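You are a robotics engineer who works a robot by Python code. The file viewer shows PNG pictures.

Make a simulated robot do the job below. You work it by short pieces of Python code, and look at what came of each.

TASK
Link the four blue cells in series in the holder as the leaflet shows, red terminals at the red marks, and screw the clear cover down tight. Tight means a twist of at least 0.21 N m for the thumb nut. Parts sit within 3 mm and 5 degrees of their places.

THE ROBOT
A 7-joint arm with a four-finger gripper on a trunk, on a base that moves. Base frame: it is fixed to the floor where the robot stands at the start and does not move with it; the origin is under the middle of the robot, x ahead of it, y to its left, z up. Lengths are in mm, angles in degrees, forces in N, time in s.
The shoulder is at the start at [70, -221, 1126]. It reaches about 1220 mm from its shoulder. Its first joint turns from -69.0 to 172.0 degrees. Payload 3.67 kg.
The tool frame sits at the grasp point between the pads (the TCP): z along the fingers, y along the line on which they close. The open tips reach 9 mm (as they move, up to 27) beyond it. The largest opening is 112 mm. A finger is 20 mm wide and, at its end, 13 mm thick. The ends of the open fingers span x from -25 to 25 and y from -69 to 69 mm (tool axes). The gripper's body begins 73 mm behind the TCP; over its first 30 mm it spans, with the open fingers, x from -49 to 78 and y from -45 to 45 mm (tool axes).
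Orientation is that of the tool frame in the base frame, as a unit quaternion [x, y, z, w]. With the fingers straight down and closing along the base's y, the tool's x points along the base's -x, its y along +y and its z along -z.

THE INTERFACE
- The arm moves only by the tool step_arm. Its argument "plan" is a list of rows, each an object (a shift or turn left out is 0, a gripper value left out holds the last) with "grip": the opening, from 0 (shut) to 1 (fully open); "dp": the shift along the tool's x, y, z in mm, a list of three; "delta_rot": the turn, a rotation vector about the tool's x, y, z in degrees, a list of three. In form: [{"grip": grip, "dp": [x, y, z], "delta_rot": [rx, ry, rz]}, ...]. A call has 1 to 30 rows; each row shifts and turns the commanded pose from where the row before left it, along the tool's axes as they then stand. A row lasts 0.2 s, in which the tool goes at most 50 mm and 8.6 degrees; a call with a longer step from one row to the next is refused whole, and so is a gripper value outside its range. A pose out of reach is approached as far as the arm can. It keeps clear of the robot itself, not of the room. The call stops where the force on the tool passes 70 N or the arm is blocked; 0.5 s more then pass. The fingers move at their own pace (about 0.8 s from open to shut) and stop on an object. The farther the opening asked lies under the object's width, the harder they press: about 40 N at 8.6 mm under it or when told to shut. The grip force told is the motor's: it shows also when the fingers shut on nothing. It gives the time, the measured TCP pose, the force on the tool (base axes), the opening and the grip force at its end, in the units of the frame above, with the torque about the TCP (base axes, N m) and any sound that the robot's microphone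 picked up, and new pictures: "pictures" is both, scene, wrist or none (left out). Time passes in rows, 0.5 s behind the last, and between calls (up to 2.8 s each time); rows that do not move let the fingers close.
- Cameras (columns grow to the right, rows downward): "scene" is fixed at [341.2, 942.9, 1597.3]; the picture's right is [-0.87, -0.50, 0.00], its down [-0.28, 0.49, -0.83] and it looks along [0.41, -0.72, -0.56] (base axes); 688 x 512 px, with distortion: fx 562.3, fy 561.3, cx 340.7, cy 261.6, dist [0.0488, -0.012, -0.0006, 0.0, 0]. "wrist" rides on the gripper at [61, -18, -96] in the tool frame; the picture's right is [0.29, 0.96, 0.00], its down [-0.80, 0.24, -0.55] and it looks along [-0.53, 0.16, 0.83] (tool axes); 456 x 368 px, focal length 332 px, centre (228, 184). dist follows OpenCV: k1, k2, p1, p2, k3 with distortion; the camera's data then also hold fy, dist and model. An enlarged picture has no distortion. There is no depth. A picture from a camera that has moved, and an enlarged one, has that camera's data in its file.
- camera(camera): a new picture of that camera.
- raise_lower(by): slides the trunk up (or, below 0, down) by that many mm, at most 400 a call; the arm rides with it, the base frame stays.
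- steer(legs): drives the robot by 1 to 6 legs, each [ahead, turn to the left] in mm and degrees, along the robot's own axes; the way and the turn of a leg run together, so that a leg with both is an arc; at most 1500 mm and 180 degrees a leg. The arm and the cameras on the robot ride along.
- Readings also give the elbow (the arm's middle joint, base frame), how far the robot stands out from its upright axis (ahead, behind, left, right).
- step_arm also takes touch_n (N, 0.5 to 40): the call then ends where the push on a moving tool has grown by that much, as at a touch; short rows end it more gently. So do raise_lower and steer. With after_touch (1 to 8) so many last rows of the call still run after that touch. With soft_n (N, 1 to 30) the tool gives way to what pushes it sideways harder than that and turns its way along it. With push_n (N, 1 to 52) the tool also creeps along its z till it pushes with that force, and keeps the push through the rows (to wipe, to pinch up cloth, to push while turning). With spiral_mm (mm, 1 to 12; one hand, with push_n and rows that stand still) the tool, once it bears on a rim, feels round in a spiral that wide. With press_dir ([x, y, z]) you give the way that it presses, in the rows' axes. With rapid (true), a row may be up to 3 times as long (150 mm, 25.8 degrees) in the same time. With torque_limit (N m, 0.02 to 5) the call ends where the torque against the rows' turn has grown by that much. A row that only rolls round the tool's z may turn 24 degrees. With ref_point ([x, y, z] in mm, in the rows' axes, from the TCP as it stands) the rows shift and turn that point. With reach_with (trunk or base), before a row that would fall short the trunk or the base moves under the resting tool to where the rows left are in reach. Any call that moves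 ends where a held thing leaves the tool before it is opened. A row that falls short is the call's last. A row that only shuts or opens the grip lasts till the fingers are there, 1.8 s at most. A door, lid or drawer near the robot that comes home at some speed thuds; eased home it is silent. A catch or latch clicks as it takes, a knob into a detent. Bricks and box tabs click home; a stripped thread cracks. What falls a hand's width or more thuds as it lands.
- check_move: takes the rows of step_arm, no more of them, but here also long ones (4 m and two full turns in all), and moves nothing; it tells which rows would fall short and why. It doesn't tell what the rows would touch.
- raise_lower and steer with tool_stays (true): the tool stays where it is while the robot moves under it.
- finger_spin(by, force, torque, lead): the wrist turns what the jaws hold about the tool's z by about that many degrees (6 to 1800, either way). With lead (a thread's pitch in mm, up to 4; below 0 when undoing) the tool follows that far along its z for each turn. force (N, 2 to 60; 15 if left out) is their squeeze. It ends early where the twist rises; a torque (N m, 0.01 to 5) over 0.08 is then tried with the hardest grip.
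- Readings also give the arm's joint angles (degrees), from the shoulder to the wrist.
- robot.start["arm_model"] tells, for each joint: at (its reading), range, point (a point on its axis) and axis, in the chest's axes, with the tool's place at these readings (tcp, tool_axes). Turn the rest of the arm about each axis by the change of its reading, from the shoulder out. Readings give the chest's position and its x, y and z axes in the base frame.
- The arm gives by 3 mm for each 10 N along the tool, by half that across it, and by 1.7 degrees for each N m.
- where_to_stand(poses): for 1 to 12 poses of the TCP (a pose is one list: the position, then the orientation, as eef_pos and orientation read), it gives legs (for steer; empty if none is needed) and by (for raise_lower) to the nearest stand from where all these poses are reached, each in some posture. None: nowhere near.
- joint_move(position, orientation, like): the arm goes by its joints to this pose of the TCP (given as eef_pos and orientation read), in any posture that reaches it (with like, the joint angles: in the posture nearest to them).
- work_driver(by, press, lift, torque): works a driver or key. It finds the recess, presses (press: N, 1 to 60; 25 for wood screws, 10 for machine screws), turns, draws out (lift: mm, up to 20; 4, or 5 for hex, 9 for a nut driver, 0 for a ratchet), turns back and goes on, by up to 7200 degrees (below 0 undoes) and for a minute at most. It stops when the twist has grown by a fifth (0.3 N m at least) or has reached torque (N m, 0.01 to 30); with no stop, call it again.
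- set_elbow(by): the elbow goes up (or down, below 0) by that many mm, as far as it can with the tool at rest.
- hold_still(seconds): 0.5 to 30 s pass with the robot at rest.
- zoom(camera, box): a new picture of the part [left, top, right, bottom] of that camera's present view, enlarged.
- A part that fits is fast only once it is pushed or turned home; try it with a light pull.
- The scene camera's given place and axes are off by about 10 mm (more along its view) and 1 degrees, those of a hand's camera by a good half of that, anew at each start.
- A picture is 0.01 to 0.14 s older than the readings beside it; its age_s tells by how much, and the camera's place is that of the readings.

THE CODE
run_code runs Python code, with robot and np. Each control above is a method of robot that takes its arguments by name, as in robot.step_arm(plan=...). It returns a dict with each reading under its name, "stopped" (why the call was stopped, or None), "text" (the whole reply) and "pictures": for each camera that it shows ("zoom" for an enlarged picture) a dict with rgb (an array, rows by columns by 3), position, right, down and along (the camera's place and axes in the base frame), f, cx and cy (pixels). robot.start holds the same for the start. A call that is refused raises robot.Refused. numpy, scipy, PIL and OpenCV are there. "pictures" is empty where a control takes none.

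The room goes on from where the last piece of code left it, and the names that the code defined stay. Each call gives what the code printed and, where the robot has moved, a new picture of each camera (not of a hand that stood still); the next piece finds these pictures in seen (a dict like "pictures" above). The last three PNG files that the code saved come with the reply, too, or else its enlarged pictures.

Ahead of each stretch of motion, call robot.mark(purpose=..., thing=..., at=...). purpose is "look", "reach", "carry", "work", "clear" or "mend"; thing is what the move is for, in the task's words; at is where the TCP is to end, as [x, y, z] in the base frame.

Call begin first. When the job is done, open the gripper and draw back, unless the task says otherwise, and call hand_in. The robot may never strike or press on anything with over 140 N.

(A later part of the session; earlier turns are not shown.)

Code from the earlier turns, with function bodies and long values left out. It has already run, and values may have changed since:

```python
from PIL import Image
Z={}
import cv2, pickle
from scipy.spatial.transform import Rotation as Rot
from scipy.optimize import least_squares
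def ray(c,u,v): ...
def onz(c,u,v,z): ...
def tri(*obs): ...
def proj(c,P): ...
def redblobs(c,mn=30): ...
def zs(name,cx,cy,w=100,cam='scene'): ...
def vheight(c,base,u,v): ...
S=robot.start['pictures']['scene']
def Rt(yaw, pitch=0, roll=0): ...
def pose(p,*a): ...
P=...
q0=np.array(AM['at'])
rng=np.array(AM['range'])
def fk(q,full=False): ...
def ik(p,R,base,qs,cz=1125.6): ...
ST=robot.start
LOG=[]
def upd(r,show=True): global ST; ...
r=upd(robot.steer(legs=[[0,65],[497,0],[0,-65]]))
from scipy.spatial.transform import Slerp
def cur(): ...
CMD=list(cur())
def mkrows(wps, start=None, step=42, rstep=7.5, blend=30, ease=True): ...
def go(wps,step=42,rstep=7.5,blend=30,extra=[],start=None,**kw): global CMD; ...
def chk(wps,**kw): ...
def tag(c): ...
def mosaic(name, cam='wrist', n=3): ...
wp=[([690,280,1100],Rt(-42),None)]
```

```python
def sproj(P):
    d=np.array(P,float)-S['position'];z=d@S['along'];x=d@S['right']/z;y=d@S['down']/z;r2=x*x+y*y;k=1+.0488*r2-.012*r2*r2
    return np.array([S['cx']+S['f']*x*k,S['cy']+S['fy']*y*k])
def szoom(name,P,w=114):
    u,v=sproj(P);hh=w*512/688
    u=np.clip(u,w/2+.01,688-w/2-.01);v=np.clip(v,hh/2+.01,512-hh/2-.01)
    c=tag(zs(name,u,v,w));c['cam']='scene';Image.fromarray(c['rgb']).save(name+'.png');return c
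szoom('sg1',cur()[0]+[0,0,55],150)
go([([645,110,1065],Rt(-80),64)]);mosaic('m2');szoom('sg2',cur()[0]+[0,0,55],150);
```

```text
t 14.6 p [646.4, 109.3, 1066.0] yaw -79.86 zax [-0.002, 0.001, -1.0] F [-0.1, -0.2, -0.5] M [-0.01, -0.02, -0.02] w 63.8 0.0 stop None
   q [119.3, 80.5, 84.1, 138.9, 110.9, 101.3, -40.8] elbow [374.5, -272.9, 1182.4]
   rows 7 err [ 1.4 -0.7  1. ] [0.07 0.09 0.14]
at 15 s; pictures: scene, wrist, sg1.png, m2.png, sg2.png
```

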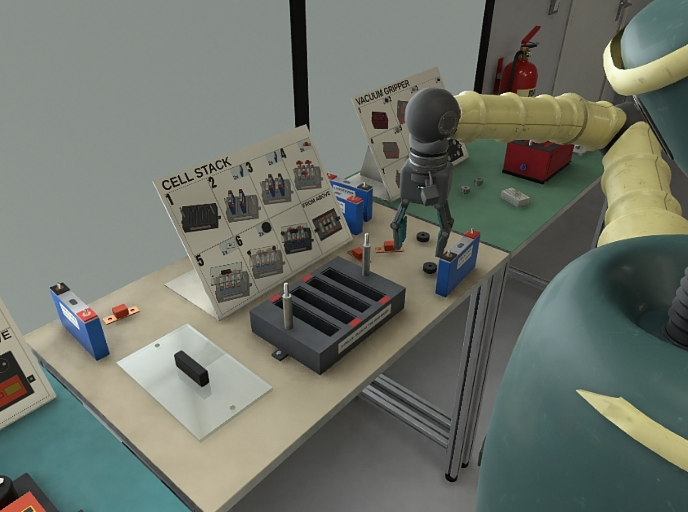

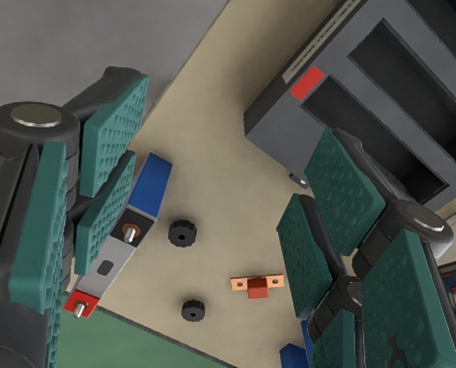

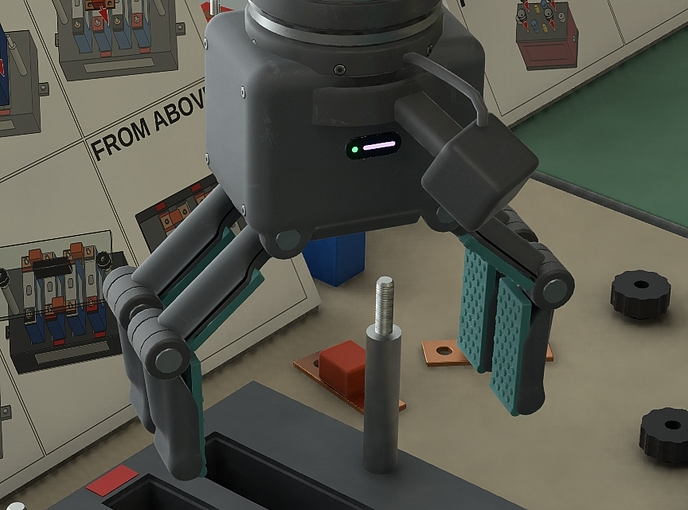

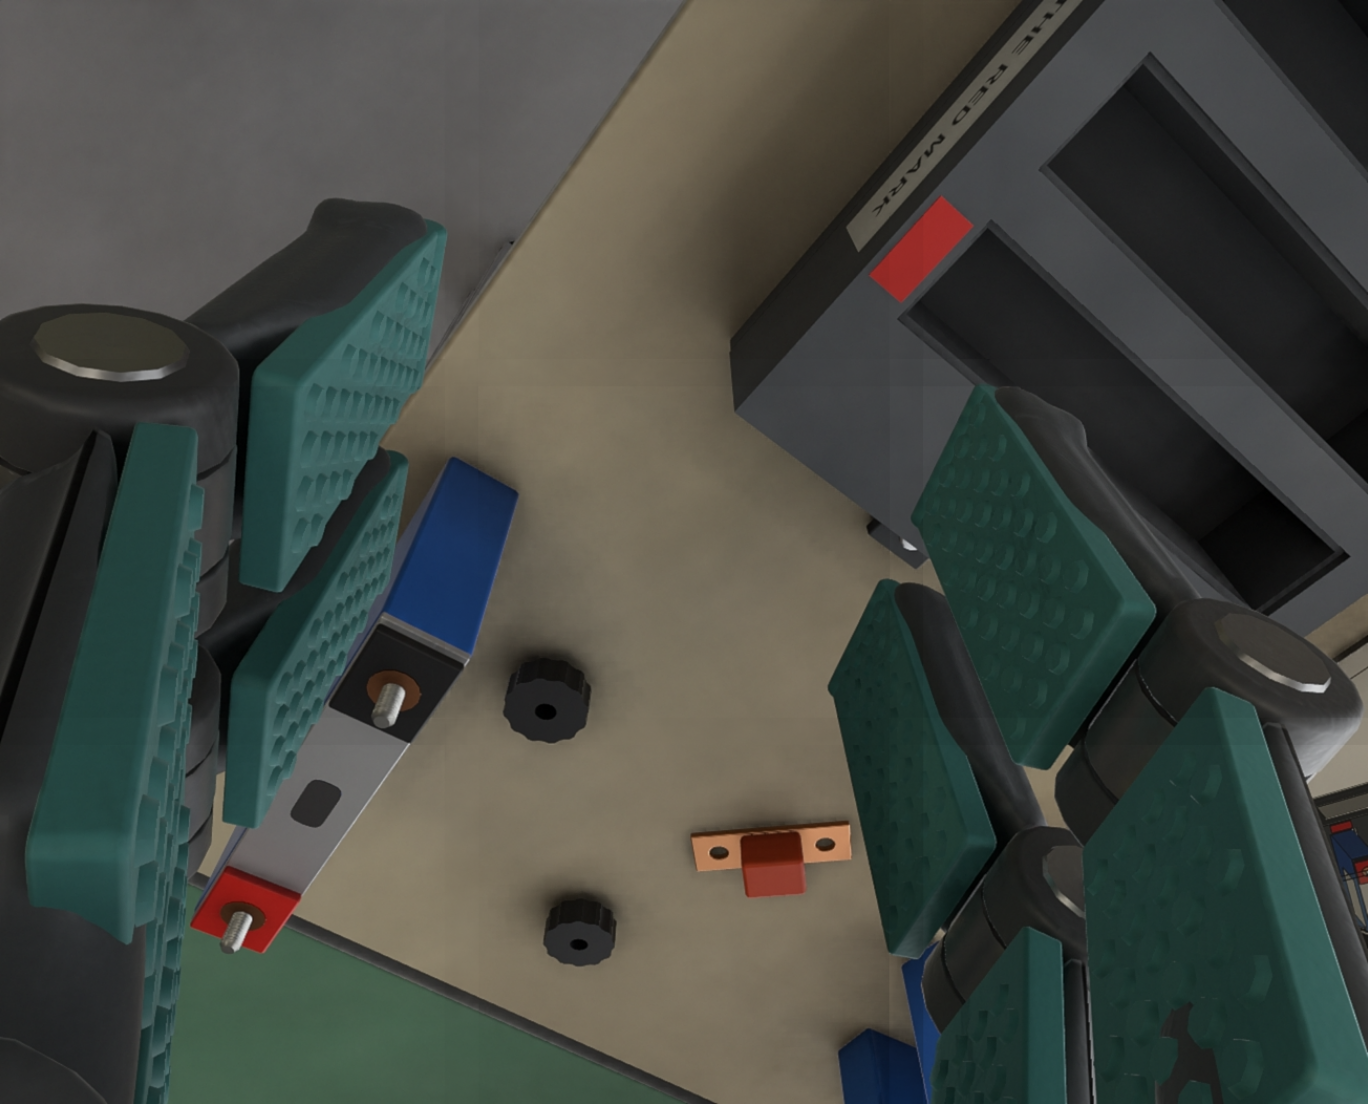

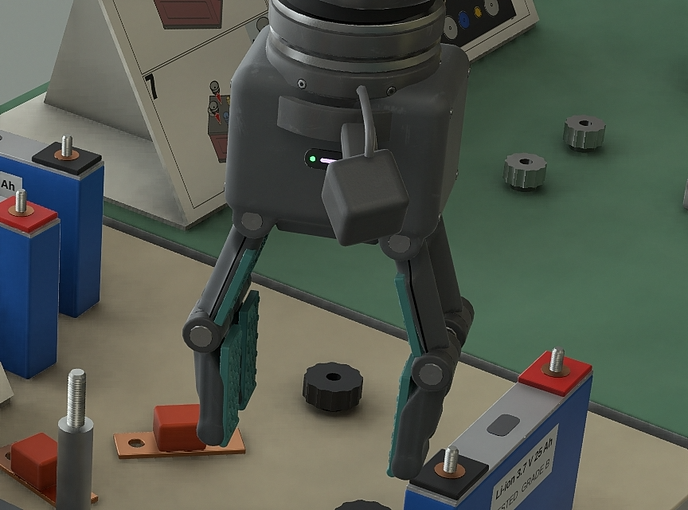

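```python
def smosaic(name,box,k=5):
    x0,y0,x1,y1=box;F=S['f']*k;CX=(S['cx']-x0)*k;CY=(S['cy']-y0)*k;W=int((x1-x0)*k);Hh=int((y1-y0)*k)
    out=np.zeros((Hh,W,3),np.float32);wt=np.zeros((Hh,W,1),np.float32)
    tw,th=688/k,512/k
    nx=int(np.ceil((x1-x0-8)/(tw-8)));ny=int(np.ceil((y1-y0-8)/(th-8)))
    for a in np.linspace(x0,x1-tw,nx):
        for b in np.linspace(y0,y1-th,ny):
            z=robot.zoom(camera='scene',box=[a,b,a+tw,b+th])['pictures']['zoom']
            s=F/z['f'];M=np.array([[s,0,(CX-.5)-s*(z['cx']-.5)],[0,s,(CY-.5)-s*(z['cy']-.5)]])
            out+=cv2.warpAffine(z['rgb'].astype(np.float32),M,(W,Hh));wt[...,0]+=cv2.warpAffine(np.ones(z['rgb'].shape[:2],np.float32),M,(W,Hh))
    c={q:np.array(S[q]) for q in ['position','right','down','along']}
    c.update(f=F,cx=CX-.5,cy=CY-.5,rgb=(out/np.maximum(wt,1e-3)).clip(0,255).astype(np.uint8),cam='scene')
    Z[name]=tag(c);Image.fromarray(c['rgb']).save(name+'.png');return c
smosaic('s2',[240,170,500,380]);
print(redblobs(Z['s2'],300));print(redblobs(Z['m1'],300));print(redblobs(Z['m2'],300))
for k in ['w0','m1','m2']:
    c=Z[k];R=Rot.from_quat(c['quat']);print(R.inv().apply(c['position']-c['tcp']),R.inv().apply([c['right'],c['down'],c['along']]).round(4).tolist())
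```

```text
[(array([459.1,  33.9]), np.int32(598)), (array([570.2, 146.8]), np.int32(1369)), (array([1157.8,  320. ]), np.int32(1543)), (array([742.9, 367.2]), np.int32(1215)), (array([591.2, 402.6]), np.int32(1174)), (array([334.7, 538.3]), np.int32(888)), (array([174.7, 638.6]), np.int32(1045)), (array([723.3, 648.4]), np.int32(1067)), (array([575.2, 760.7]), np.int32(1252))]
[(array([540.6, 372.5]), np.int32(2999)), (array([253.5, 437.7]), np.int32(2584)), (array([793.8, 755.3]), np.int32(1419)), (array([560.6, 795.3]), np.int32(1280)), (array([179.1, 851.3]), np.int32(514))]
[(array([921.1, 249.1]), np.int32(4735)), (array([773.9, 878.1]), np.int32(2045)), (array([245.4, 909.8]), np.int32(3746))]
[ 60.39 -18.   -95.68] [[0.2874, 0.9578, 0.0004], [-0.7959, 0.2389, -0.5562], [-0.5329, 0.1595, 0.831]]
[ 61.32 -18.4  -98.22] [[0.2884, 0.9575, 0.0008], [-0.7972, 0.2407, -0.5537], [-0.5303, 0.159, 0.8328]]
[ 62.54 -18.94 -98.18] [[0.2851, 0.9585, 0.0012], [-0.7986, 0.2383, -0.5526], [-0.53, 0.1567, 0.8334]]
at 15 s; pictures: s2.png
```

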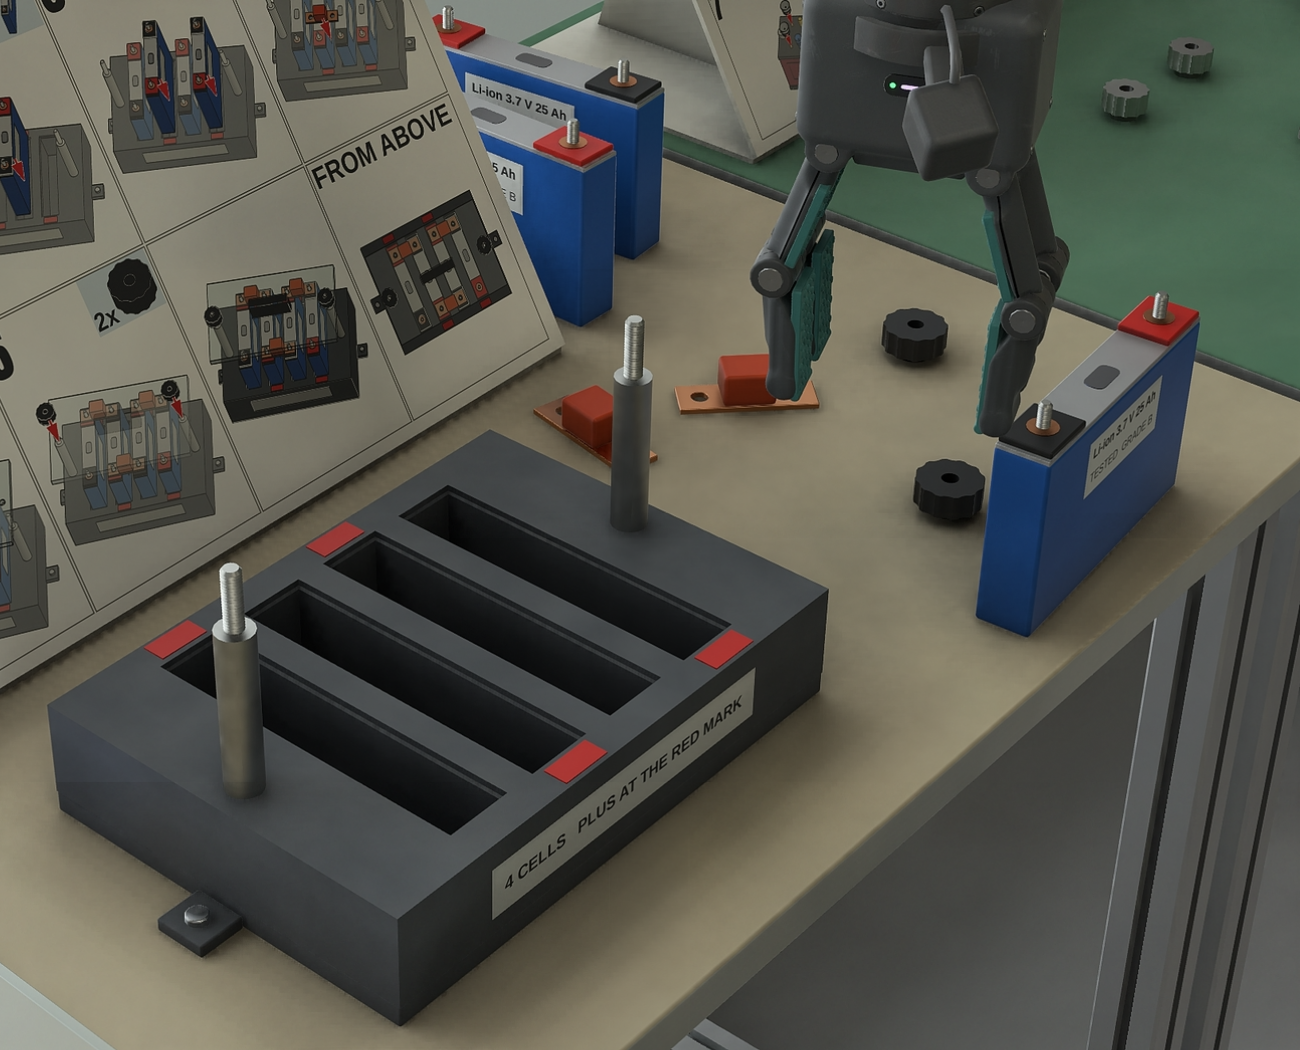

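```python
r=robot.camera(camera='wrist');print(r['text'],r.keys());print({a:b for a,b in r['pictures']['wrist'].items() if a!='rgb'})
print({a:b for a,b in seen['wrist'].items() if a!='rgb'})
print(Z['m2']['position'],ST['eef_pos'],ST['orientation'],ST['chest position'],ST['trunk travel left (down, up)'])
print(ST['text'])
```

```text
taken dict_keys(['stopped', 'text', 'taken', 'pictures'])
{'position': array([ 616.9,  167.4, 1164.3]), 'right': array([ 0.89,  0.45, -0.  ]), 'down': array([ 0.38, -0.74,  0.55]), 'along': array([ 0.25, -0.49, -0.83]), 'f': 332.1, 'cx': 228.0, 'cy': 184.0, 'age_s': 0.024}
{'position': array([ 616.9,  167.4, 1164.3]), 'right': array([ 0.89,  0.45, -0.  ]), 'down': array([ 0.38, -0.74,  0.55]), 'along': array([ 0.25, -0.49, -0.83]), 'f': 332.1, 'cx': 228.0, 'cy': 184.0, 'age_s': 0.024}
[ 616.9  167.4 1164.3] [646.4, 109.3, 1066.0] [0.642, 0.767, 0.0, -0.001] [212.2, 455.9, 1124.4] [-574.0, 266.0]
clock: 14.6
eef_pos: [646.4, 109.3, 1066.0]
orientation: [0.642, 0.767, 0.0, -0.001]
contact_force: [-0.1, -0.2, -0.5]
moment: [-0.01, -0.02, -0.02]
gripper_width: 63.8
gripper_force: 0.0
joint angles: [119.3, 80.5, 84.1, 138.9, 110.9, 101.3, -40.8]
elbow: [374.5, -272.9, 1182.4]
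joints allow a turn about the tool's z of: [210.0, -130.0]
trunk travel left (down, up): [-574.0, 266.0]
robot x, y, heading: [215.0, 457.6, -1.1]
stands out: [499.0, 280.0, 300.0, 810.0]
chest position: [212.2, 455.9, 1124.4]
chest axes: [[0.9999, -0.0172, -0.0002], [0.0172, 0.9999, 0.0006], [0.0002, -0.0006, 1.0]]
at 15 s; pictures: none, as the robot has not moved
```

```python
r=upd(robot.hold_still(seconds=0.5));print(r['chest position'])
c=tag(robot.camera(camera='wrist')['pictures']['wrist']);R=Rot.from_quat(c['quat']);print(c['position'],R.inv().apply(c['position']-c['tcp']),R.inv().apply([c['right'],c['down'],c['along']]).round(4).tolist())
```

```text
t 15.1 p [646.0, 109.5, 1065.7] yaw -79.86 zax [-0.002, 0.001, -1.0] F [0.8, -0.2, -0.1] M [0.02, 0.0, -0.03] w 63.8 0.1 stop None
   q [119.3, 80.5, 84.1, 139.0, 110.9, 101.3, -40.8] elbow [374.5, -272.9, 1182.4]
[212.2, 455.9, 1124.4]
[ 616.5  167.6 1163.9] [ 62.54 -18.94 -98.08] [[0.2852, 0.9585, 0.001], [-0.7987, 0.2383, -0.5525], [-0.53, 0.1568, 0.8335]]
at 15 s; pictures: scene, wrist
```

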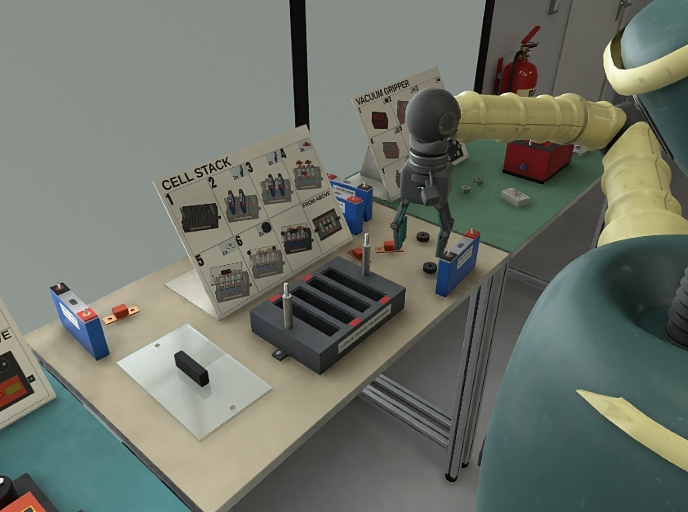

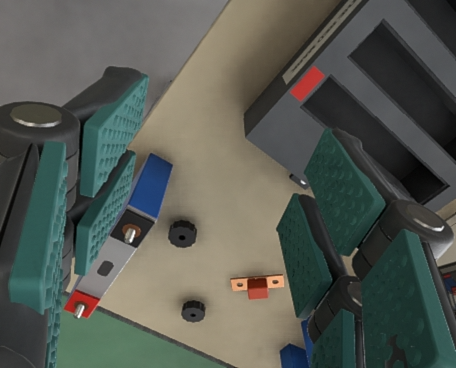

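```python
for k in ['holder','right','left','cA','cB','cC']: Z[k]['cam']='scene'
for k in ['w0','w1']: Z[k]['cam']='wrist';Z[k]['w']=111.9
OBS={}
OBS['s2']=dict(R1=(174.7,638.6),R3=(334.7,538.3),R2=(575.2,760.7),R4=(723.3,648.4),P1t=(230.5,567.5),P2t=(634,320),P1s=(235,630.5),P2s=(633,375),
 NLt=(398,919),NLb=(401,1026),FRt=(490,430),NRt=(829,590),NRb=(821,689),FLt=(49,706),s1nL=(451,834),s1nR=(506,794),s1fL=(161,667),s2nL=(534,773),s2nR=(586,735),s2fR=(299,580),
 s3nL=(611,715),s3nR=(660,679),s3fL=(324,563),s3fR=(375,532),s4nL=(685,659),s4nR=(731,626),s4fL=(400,516),s4fR=(448,486),
 Bkt=(1044.5,403),Bkw=(1042.5,426),Brt=(1161,296),Brw=(1158,317),Bv=(1102,377),Bb1=(976,619),Bb2=(1028,636),N1=(914,324.5),N2=(949,478),L2a=(699,397))
OBS['cC']=dict(L2b=(546,456.5),L2a=(434,461))
OBS['m1']=dict(R1=(793.8,755.3),R3=(560.6,795.3),R2=(540.6,372.5),R4=(253.5,437.7),P1t=(953.5,764),P2t=(112,905),P1s=(931,691),P2s=(155,826),NLt=(899,264),NLb=(870,218),FRt=(315,850),
 s1nL=(752,352),s1nR=(648,375),s1fL=(831,731),s1fR=(749,746),s2nL=(601,386),s2nR=(500,408),s2fL=(710,752),s2fR=(631,766),s3nL=(455,419),s3nR=(358,440),s3fL=(594,773),s3fR=(516,786),
 s4nL=(315,450),s4nR=(221,471),s4fL=(480,793),s4fR=(405,806),L2a=(49,805))
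OBS['m2']=dict(R4=(921.1,249.1),NRt=(735,411),NRb=(730,342),s4nL=(991,220),s4nR=(898,319),s4fL=(1350,555),s3nL=(1150,52),s3nR=(1040,168),Bkt=(385,717),Bkw=(393,692),Brt=(230,945),Brw=(242,916),Bv=(315,803),
 Bb1=(518,494),Bb2=(453,457),N2=(546,711),N1=(579,944),L2a=(825,844),L2b=(719,852.5))
OBS['w0']=dict(R4=(112.5,124),R2=(253.8,171),R3=(126.6,284.5),R1=(246.3,318.4),NLt=(408,213),NLb=(417,155))
OBS['sg1']={'g.led':(355,150),'g.p+':(286,241),'g.p-':(443,214),'g.k+':(168,361),'g.k-':(555,291)}
OBS['sg2']={'g.led':(313,159),'g.p+':(252,222),'g.p-':(398,242),'g.k+':(199,336),'g.k-':(430,375)}
OBS['m2'].update({'g.k-':(111,341),'g.k+':(1274,648)})
OBS['m1'].update({'g.t+25':(1213,495),'g.t+5':(1118,632),'g.t+-5':(1082,691),'g.t+-25':(1005,800),'g.t-25':(161,196),'g.t-5':(158,385),'g.t--5':(157,462),'g.t--25':(156,605)})
OBS['m2'].update({'g.t+25':(980,384),'g.t+5':(911,520),'g.t+-5':(884,579),'g.t+-25':(828,688),'g.t-25':(446,226),'g.t--5':(407,457)})
GRP={'m1':'m1','sg1':'m1','m2':'m2','sg2':'m2','w0':'w0'}
CW=np.array([61.,-18.2,-96]);RW=Rot.from_matrix(np.array([[0.2874,0.9578,0.0],[-0.797,0.2391,-0.5546],[-0.5312,0.1594,0.8321]]).T)
RS=Rot.from_matrix(np.array([S['right'],S['down'],S['along']]).T);CS=np.array(S['position'])
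def hpt(n,h):
    # h: cx,cy,ztop,yaw,pitch,slot half len,half wid,mark u,post v,tip z,shoulder z,half u,half v,height
    cx,cy,zt,yaw,pi,sl,sw,mu,pv,tz,sz,hu,hv,hh=h
    if n[0]=='R' and len(n)==2: i=int(n[1]);l=(mu if i%2 else -mu,(2.5-i)*pi,0.2)
    elif n[0]=='s': i=int(n[1]);l=(sl if n[2]=='f' else -sl,(2.5-i)*pi+(sw if n[3]=='L' else -sw),0)
    elif n[0]=='P': l=(0,pv if n[1]=='1' else -pv,tz if n[2]=='t' else sz)
    elif n[:2] in('NL','NR','FL','FR'): l=(hu if n[0]=='F' else -hu,hv if n[1]=='L' else -hv,0 if n[2]=='t' else -hh)
    else: return None
    a=np.radians(yaw);return np.array([cx+l[0]*np.cos(a)-l[1]*np.sin(a),cy+l[0]*np.sin(a)+l[1]*np.cos(a),zt+l[2]])
def gpt(n,g,w):
    lx,ly,lz,px,py,pz,kx,dk,L,tl,ty=g
    if n=='g.led': return np.array([lx,ly,lz])
    s=1 if n[3]=='+' else -1
    if n[2]=='p': return np.array([px,s*py,pz])
    kz=pz+np.sqrt(L*L-(w/2+dk-py)**2)
    if n[2]=='k': return np.array([kx,s*(w/2+dk),kz])
    return np.array([float(n[4:]),s*(w/2+ty),kz+tl])
PAR={'S':np.zeros(6),'W':np.zeros(6),'h':np.array([794,196,920,-11.5,46,71,15,79,112,98,72,90,127,52.]),'g':np.array([35,0,-100,28,28,-70,27,9,55,40,0.])}
def toolpose(name,par,src):
    c=Z[GRP[name]]
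    if src=='eef': p,R=c['tcp'],Rot.from_quat(c['quat'])
    else:
        R=Rot.from_matrix(np.array([c['right'],c['down'],c['along']]).T)*RW.inv();p=c['position']-R.apply(CW)
    d=par['T'+GRP[name]];return p+d[:3],Rot.from_rotvec(d[3:],degrees=True)*R
def cam(name,par=None,src='eef'):
    par=PAR if par is None else par;c=Z[name]
    if c['cam']=='scene': C=CS+par['S'][:3];R=Rot.from_rotvec(par['S'][3:],degrees=True)*RS
    else:
        if name in GRP and 'T'+GRP[name] in par: p,Rr=toolpose(name,par,src)
        else: p,Rr=c['tcp'],Rot.from_quat(c['quat'])
        C=p+Rr.apply(CW+par['W'][:3]);R=Rr*Rot.from_rotvec(par['W'][3:],degrees=True)*RW
    M=R.as_matrix();return dict(position=C,right=M[:,0],down=M[:,1],along=M[:,2],f=c['f'],cx=c['cx'],cy=c['cy'],rgb=c['rgb'])
def BA(src='eef',show=True,sp=1.0,sr=0.12):
    global PAR
    for n in set(GRP.values()): PAR.setdefault('T'+n,np.zeros(6))
    cnt={}
    for im,o in OBS.items():
        for n in o:
            if n[:2]!='g.' and hpt(n,PAR['h']) is None: cnt.setdefault(n,[]).append(im)
    for n,ims in cnt.items():
        if 'X'+n not in PAR and len(ims)>1: PAR['X'+n]=tri(*[(cam(i),*OBS[i][n]) for i in ims])[0]
    keys=list(PAR);ix=np.cumsum([0]+[len(PAR[k]) for k in keys])
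    un=lambda x:{k:x[ix[i]:ix[i+1]] for i,k in enumerate(keys)}
    def f(x,rep=False):
        par=un(x);res=[par['S']/[10,10,10,1,1,1],par['W']/[5,5,5,.6,.6,.6],[(gpt('g.t+5',par['g'],112)[2]-9)/.7,par['g'][10]/.7]]
        for k in keys:
            if k[0]=='T': res.append(par[k]/[sp,sp,sp,sr,sr,sr])
        for im,o in OBS.items():
            c=cam(im,par,src);Ps=[];us=[];ws=[];ns=[]
            if im in GRP: p,R=toolpose(im,par,src);M=R.as_matrix()
            for n,uv in o.items():
                if n[:2]=='g.': X=p+M@gpt(n,par['g'],Z[GRP[im]]['w']);w_=(4 if c['f']<1100 else 1.5)
                else:
                    X=hpt(n,par['h']);w_=1.0
                    if X is None: X=par.get('X'+n);w_=1.2
                    if X is None: continue
                Ps.append(X);us.append(uv);ws.append(w_);ns.append(n)
            if not Ps: continue
            e=(proj(c,np.array(Ps))-us);res.append((e/np.array(ws)[:,None]).ravel())
            if rep: print(im,'rms %.2f'%np.sqrt((e**2).mean()),[(n,a.round(1).tolist()) for n,a,w_ in zip(ns,e,ws) if np.abs(a).max()>2.2*w_])
        return np.concatenate(res)
    s=least_squares(f,np.concatenate([PAR[k] for k in keys]),loss='soft_l1',f_scale=2,max_nfev=30)
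    PAR={k:v.copy() for k,v in un(s.x).items()};sd=un(np.sqrt(np.diag(np.linalg.pinv(s.jac.T@s.jac))))
    print('cost',s.cost)
    if show:
        f(s.x,True)
        for k in keys:
            if show is True or k[0]!='X' or k[1] in show: print(k,PAR[k],'+-',sd[k][:6])
BA('cam',False);print(PAR['W'],PAR['h']);BA('eef')
```

```text
code18:38: RuntimeWarning: invalid value encountered in sqrt
  kz=pz+np.sqrt(L*L-(w/2+dk-py)**2)
cost 247.29253897967774
[-0.03  2.62  9.67  0.4   0.53 -0.13] [802.77 179.25 906.8  -11.45  46.65  77.48  15.76  85.81 115.71 100.81  73.28  93.27 131.64  52.38]
cost 43.85850726075197
s2 rms 0.77 []
cC rms 0.45 []
m1 rms 1.01 []
m2 rms 1.07 []
w0 rms 0.47 []
sg1 rms 0.55 []
sg2 rms 0.68 []
S [ 0.88 10.99 -6.61 -0.51 -0.33 -0.62] +- [2.36 3.18 2.38 0.07 0.07 0.14]
W [-0.01  2.94  7.65  0.56  0.84 -0.02] +- [0.37 0.28 0.91 0.1  0.1  0.12]
h [798.91 181.27 909.19 -11.68  46.27  76.67  15.64  84.93 114.68 100.    72.64  92.35 130.46  52.08] +- [1.16 0.87 1.56 0.14 0.2  0.34]
g [  28.54    6.03 -107.85   24.48   27.88  -76.57   26.17   13.67   55.69   48.59    0.63] +- [1.6  0.47 1.28 1.14 0.3  1.09]
Tm1 [-0.01 -0.25  0.25 -0.05  0.08  0.07] +- [0.73 0.73 0.7  0.08 0.09 0.09]
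Tm2 [-0.1  -0.06 -0.42  0.01  0.1  -0.01] +- [0.74 0.76 0.71 0.09 0.09 0.09]
Tw0 [ 0.1   0.22  0.22  0.08 -0.05 -0.02] +- [0.94 0.87 0.88 0.11 0.1  0.09]
XBkt [629.43 -22.28 963.36] +- [0.96 2.11 2.06]
XBkw [629.33 -24.99 950.78] +- [0.97 2.04 2.06]
XBrt [ 615.74 -135.78  961.63] +- [1.13 3.19 2.21]
XBrw [ 615.48 -135.34  951.36] +- [1.14 3.19 2.29]
XBv [622.21 -80.25 947.13] +- [1.05 2.62 2.2 ]
XBb1 [644.08 -10.75 853.53] +- [1.02 1.69 2.2 ]
XBb2 [618.98  -5.76 856.65] +- [0.98 1.61 2.13]
XN1 [ 753.02 -202.32  872.59] +- [3.08 7.81 5.47]
XN2 [686.41 -81.05 872.94] +- [1.31 2.66 2.63]
XL2a [ 826.28 -108.39  859.13] +- [1.97 2.86 2.53]
XL2b [ 788.1  -134.12  859.16] +- [2.15 3.74 3.14]
at 15 s; pictures: none, as the robot has not moved
```

```python
BA('cam',False);print(PAR['W'],PAR['h']);BA('eef',False)
h=PAR['h']
for nm,n,uv in [('m1','s2fR',(636,690)),('m1','s3fR',(529,709)),('m1','s1fR',(748,668)),('m2','s4fL',(1200,540))]:
    hh=h.copy();hh[5]-=2;hh[6]-=2
    print(n,vheight(cam(nm),hpt(n,hh),*uv))
go([([625.4,-55,1003],Rt(-97.1),56)]);mosaic('m3');szoom('sg3',cur()[0]+[0,0,10],170);
```

```text
cost 43.30610438730402
[ 0.06  2.88  7.8   0.5   0.78 -0.01] [797.3  182.19 912.3  -11.73  46.06  76.33  15.57  84.56 114.16  99.56  72.32  91.95 129.86  51.83]
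cost 43.843664717895216
s2fR [873.36 174.38 867.29]
s3fR [863.47 128.71 867.42]
s1fR [883.41 221.02 865.85]
s4fL [852.16  86.65 870.51]
t 16.8 p [625.9, -56.0, 1003.7] yaw -96.81 zax [0.002, 0.004, -1.0] F [-0.9, -0.1, 0.2] M [-0.01, -0.01, -0.01] w 55.8 0.1 stop None
   q [118.0, 100.3, 79.2, 133.5, 98.4, 105.3, -49.3] elbow [223.9, -282.2, 1092.6]
   rows 6 err [ 0.5 -1.   0.7] [ 0.24 -0.1   0.29]
at 17 s; pictures: scene, wrist, m3.png, sg3.png
```

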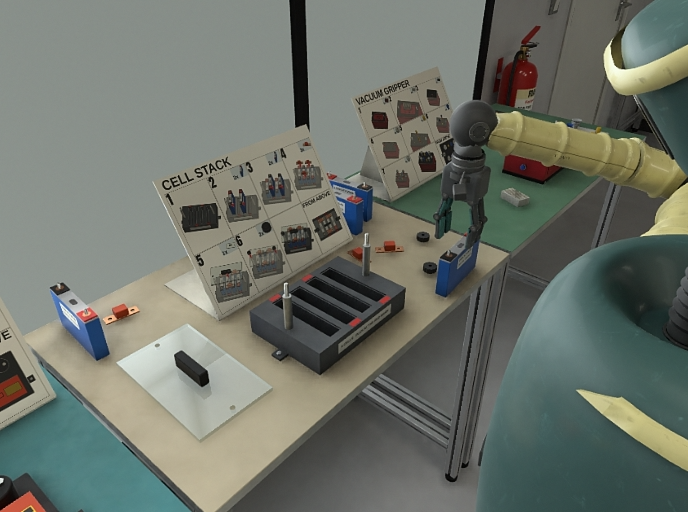

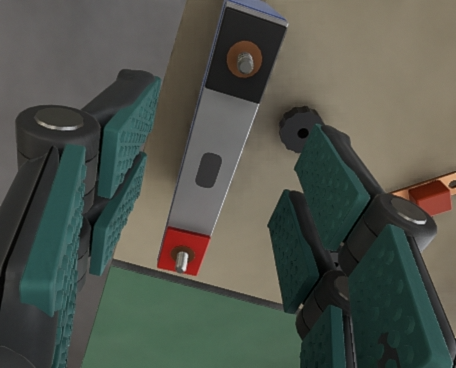

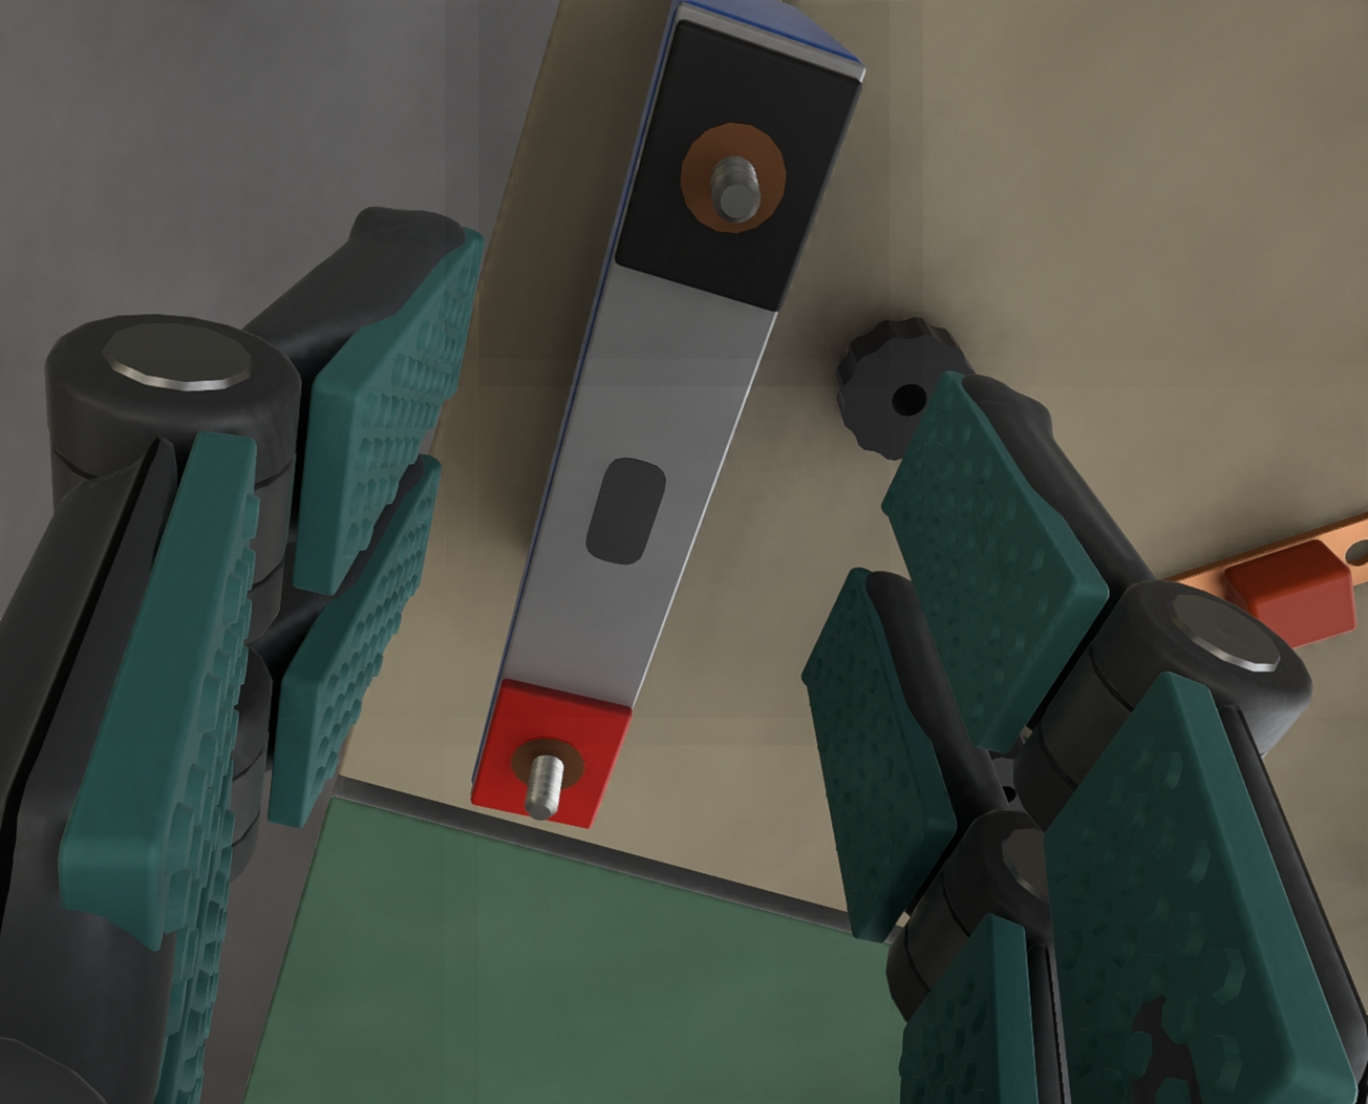

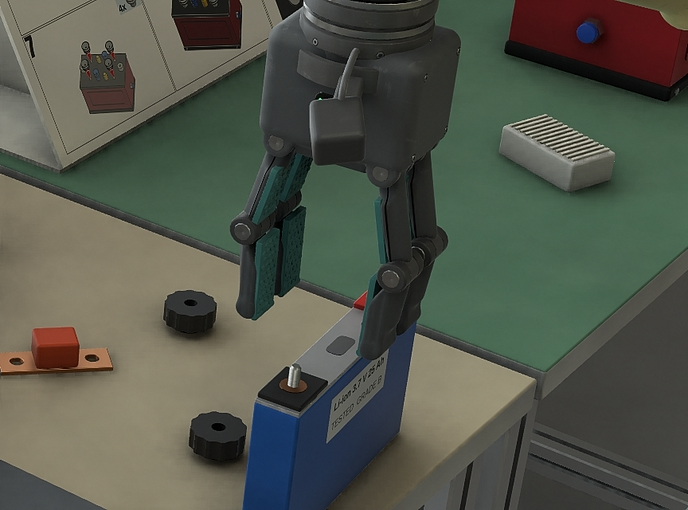

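```python
OBS['m3']=dict(Bkt=(737,201),Bkw=(733,178),Brt=(541,809),Brw=(547,763.5),Bv=(625.5,513),N2=(909.5,400),L2a=(1361,552))
OBS['m3'].update({'g.k-':(177,352),'g.k+':(1225,628),'g.t+25':(947,371),'g.t+5':(881,509),'g.t+-5':(855,568),'g.t+-25':(801,678),'g.t-25':(484,235),'g.t--5':(440,461)})
OBS['sg3']={'g.p+':(276,144),'g.p-':(379,174),'g.k+':(241,230),'g.k-':(391,279),'Bv':(339,346),'Bkw':(293,386),'N1':(190,301),'N2':(218,427),'L2b':(92,358),'L2a':(17,361.5)}
GRP.update(m3='m3',sg3='m3')
BA('cam',False);print(PAR['W'],PAR['h'],PAR['XBv']);BA('eef')
print(toolpose('m3',{'Tm3':np.zeros(6)},'cam')[0]-Z['m3']['tcp'])
```

```text
cost 53.1998463424855
[-0.03  3.04  7.93  0.54  0.81 -0.  ] [797.34 182.38 911.89 -11.74  46.06  76.31  15.57  84.55 114.15  99.59  72.35  91.94 129.87  51.85] [621.36 -77.21 949.94]
cost 53.687237338745305
s2 rms 0.81 []
cC rms 0.44 []
m1 rms 1.12 []
m2 rms 0.85 []
w0 rms 0.49 []
sg1 rms 0.84 []
sg2 rms 0.70 []
m3 rms 1.32 []
sg3 rms 0.79 []
S [ 1.52 10.17 -7.34 -0.52 -0.33 -0.64] +- [2.14 2.74 2.08 0.06 0.06 0.12]
W [-0.05  3.13  7.8   0.6   0.84 -0.  ] +- [0.32 0.24 0.86 0.09 0.09 0.1 ]
h [798.53 181.49 909.78 -11.7   46.19  76.52  15.62  84.77 114.49  99.82  72.51  92.18 130.24  52.  ] +- [0.94 0.73 1.32 0.12 0.16 0.28]
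g [  28.79    6.07 -107.77   25.2    27.92  -76.75   26.16   13.6    55.82   48.47    0.55] +- [1.55 0.47 1.23 0.92 0.26 0.99]
Tm1 [-0.05 -0.19  0.5  -0.05  0.08  0.06] +- [0.66 0.71 0.63 0.08 0.08 0.08]
Tm2 [-0.26  0.26 -0.14  0.01  0.07 -0.01] +- [0.58 0.62 0.61 0.08 0.08 0.08]
Tw0 [ 0.33  0.34  0.34  0.1  -0.07 -0.01] +- [0.93 0.86 0.89 0.11 0.1  0.09]
XBkt [629.31 -23.   962.65] +- [0.68 0.95 1.34]
XBkw [628.99 -22.42 952.74] +- [0.68 0.94 1.34]
XBrt [ 615.56 -136.63  961.24] +- [0.79 1.98 1.72]
XBrw [ 615.27 -134.2   952.05] +- [0.79 1.85 1.7 ]
XBv [622.27 -78.77 948.1 ] +- [0.73 1.21 1.43]
XBb1 [643.9  -10.1  854.28] +- [0.8  1.39 1.93]
XBb2 [618.85  -5.12 857.38] +- [0.76 1.31 1.86]
XN1 [ 751.13 -197.14  876.57] +- [2.71 7.07 4.96]
XN2 [686.17 -80.12 873.81] +- [0.86 1.24 1.59]
XL2a [ 825.6  -107.43  860.09] +- [1.25 1.43 1.56]
XL2b [ 787.43 -132.95  860.2 ] +- [1.78 3.26 2.73]
Tm3 [-0.04 -0.51 -0.65  0.02  0.03  0.02] +- [0.68 0.83 0.7  0.11 0.09 0.1 ]
[-0.82  1.24  0.2 ]
at 17 s; pictures: none, as the robot has not moved
```

```python
go([([621.7,-77.4,985],Rt(-97.2),46),([621.7,-77.4,951],Rt(-97.2),40)],step=25,extra=[{'grip':0.0}])
mosaic('m4');szoom('sg4',cur()[0]+[0,0,-10],170);
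```

```text
t 18.4 p [621.5, -78.0, 951.5] yaw -97.22 zax [-0.001, 0.004, -1.0] F [-0.1, -0.5, 0.0] M [0.0, 0.02, -0.02] w 26.8 39.6 stop None
   q [112.7, 103.5, 77.3, 133.1, 92.9, 100.3, -53.3] elbow [193.3, -278.6, 1083.3]
   rows 5 err [-0.2 -0.6  0.5] [ 0.25  0.07 -0.02]
at 18 s; pictures: scene, wrist, m4.png, sg4.png
```

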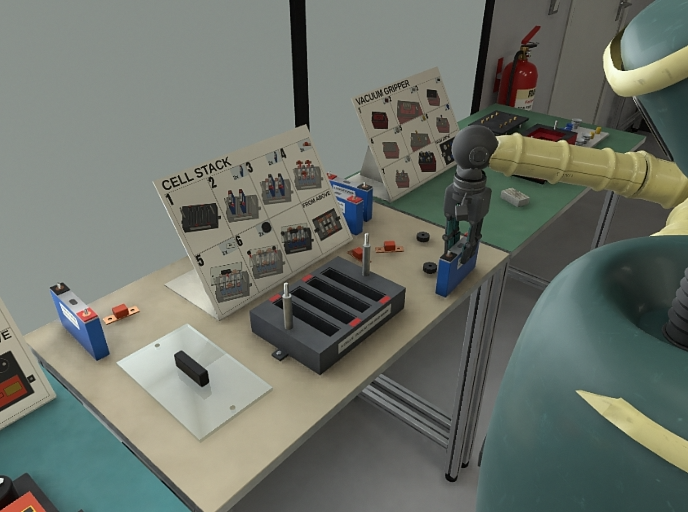

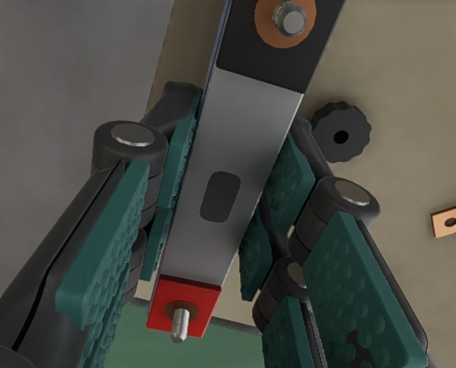

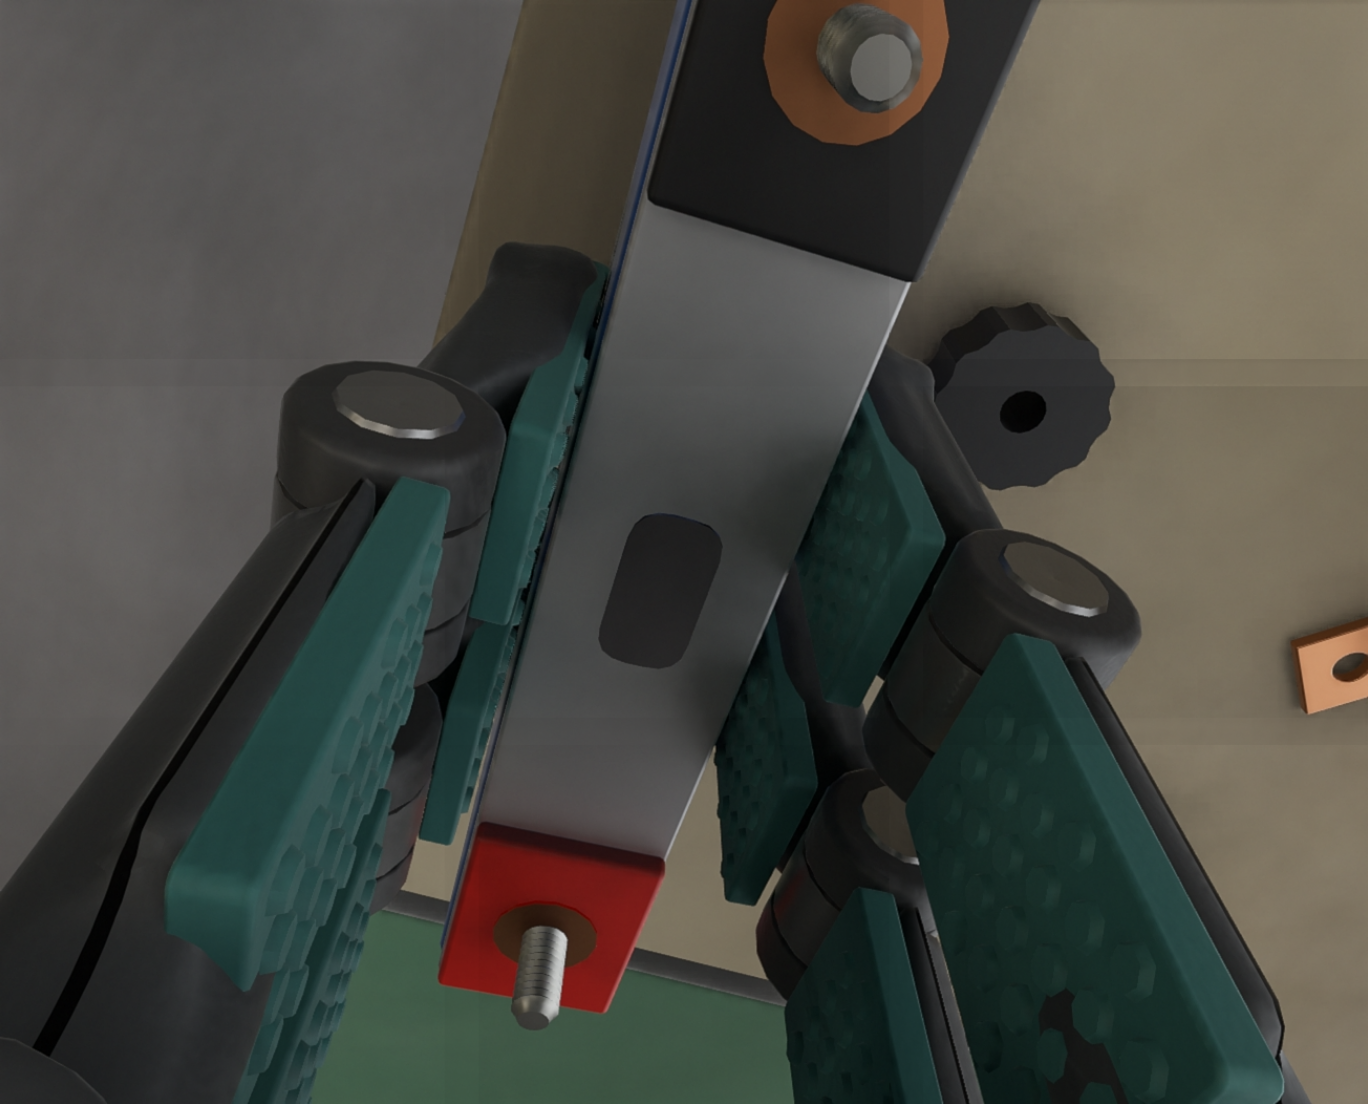

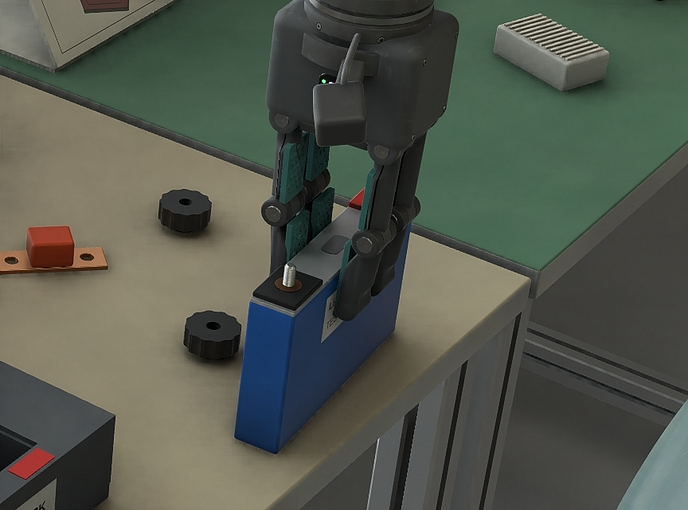

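```python
OBS['m4']={'N2':(1023,411.5),'L2b':(1352,667),'g.k-':(398,400),'g.k+':(1056,576)}
OBS['sg4']={'g.led':(323.5,81.5),'g.p+':(281,124),'g.p-':(384,154),'g.k+':(273,212),'g.k-':(366,243),'N1':(186,200),'N2':(213,326),'L2b':(87,258),'L2a':(12,260.5)}
GRP.update(m4='m4',sg4='m4')
BA('eef',False)
def tcam(name):
    c=Z[name];M=(Rot.from_rotvec(PAR['W'][3:],degrees=True)*RW).as_matrix()
    return dict(position=CW+PAR['W'][:3],right=M[:,0],down=M[:,1],along=M[:,2],f=c['f'],cx=c['cx'],cy=c['cy'])
p,R=toolpose('m4',PAR,'eef');print(PAR['Tm4'])
for n,uv in [('Bkt',(881,67)),('Brt',(534,1018)),('Bv',(659,594))]:
    l=R.inv().apply(PAR['X'+n]-p);print(n,l,onz(tcam('m4'),*uv,l[2]))
def hl(u,v,z=0):
    h=PAR['h'];a=np.radians(h[3]);return np.array([h[0]+u*np.cos(a)-v*np.sin(a),h[1]+u*np.sin(a)+v*np.cos(a),h[2]+z])
def inh(P):
    h=PAR['h'];return Rot.from_euler('z',-h[3],degrees=True).apply(np.array(P)-h[:3])
h=PAR['h'];print(h)
tgt=hl(0,-h[4]/2,94+10);print(tgt)
wp=[([621.7,-77.4,1000],Rt(-97.2)),([665,150,1045],Rt(-22)),(tgt+[0,0,22],Rt(h[3])),(tgt,Rt(h[3]))]
chk(wp)
robot.mark(purpose='carry',thing='blue cell to slot 3 of the holder',at=[float(x) for x in tgt-[0,0,52]])
go(wp,extra=[{},{}]);mosaic('m5');smosaic('s5',[240,170,430,380]);
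```

```text
cost 63.57412444010472
[ 0.08  0.06 -1.04 -0.03 -0.02  0.02]
Bkt [ 55.68   0.64 -12.47] [ 56.09   0.16 -12.47]
Brt [-58.57   1.18 -11.54] [-61.5    0.81 -11.54]
Bv [-0.51  0.63  1.83] [-0.7   0.1   1.83]
[798.28 181.35 910.25 -11.71  46.15  76.42  15.6   84.66 114.37  99.71  72.43  92.07 130.1   51.93]
[ 793.6   158.75 1014.25]
every row is in reach
t 22.4 p [794.7, 158.6, 1013.2] yaw -11.36 zax [0.004, 0.004, -1.0] F [0.4, 0.5, -6.7] M [-0.02, 0.01, 0.01] w 26.4 40.2 stop None
   q [110.4, 65.4, 80.2, 124.5, 101.7, 92.3, -110.9] elbow [509.2, -226.7, 1207.7]
   rows 18 err [ 1.1  -0.15 -1.05] [ 0.2  -0.25  0.35]
at 22 s; pictures: scene, wrist, m5.png, s5.png
```

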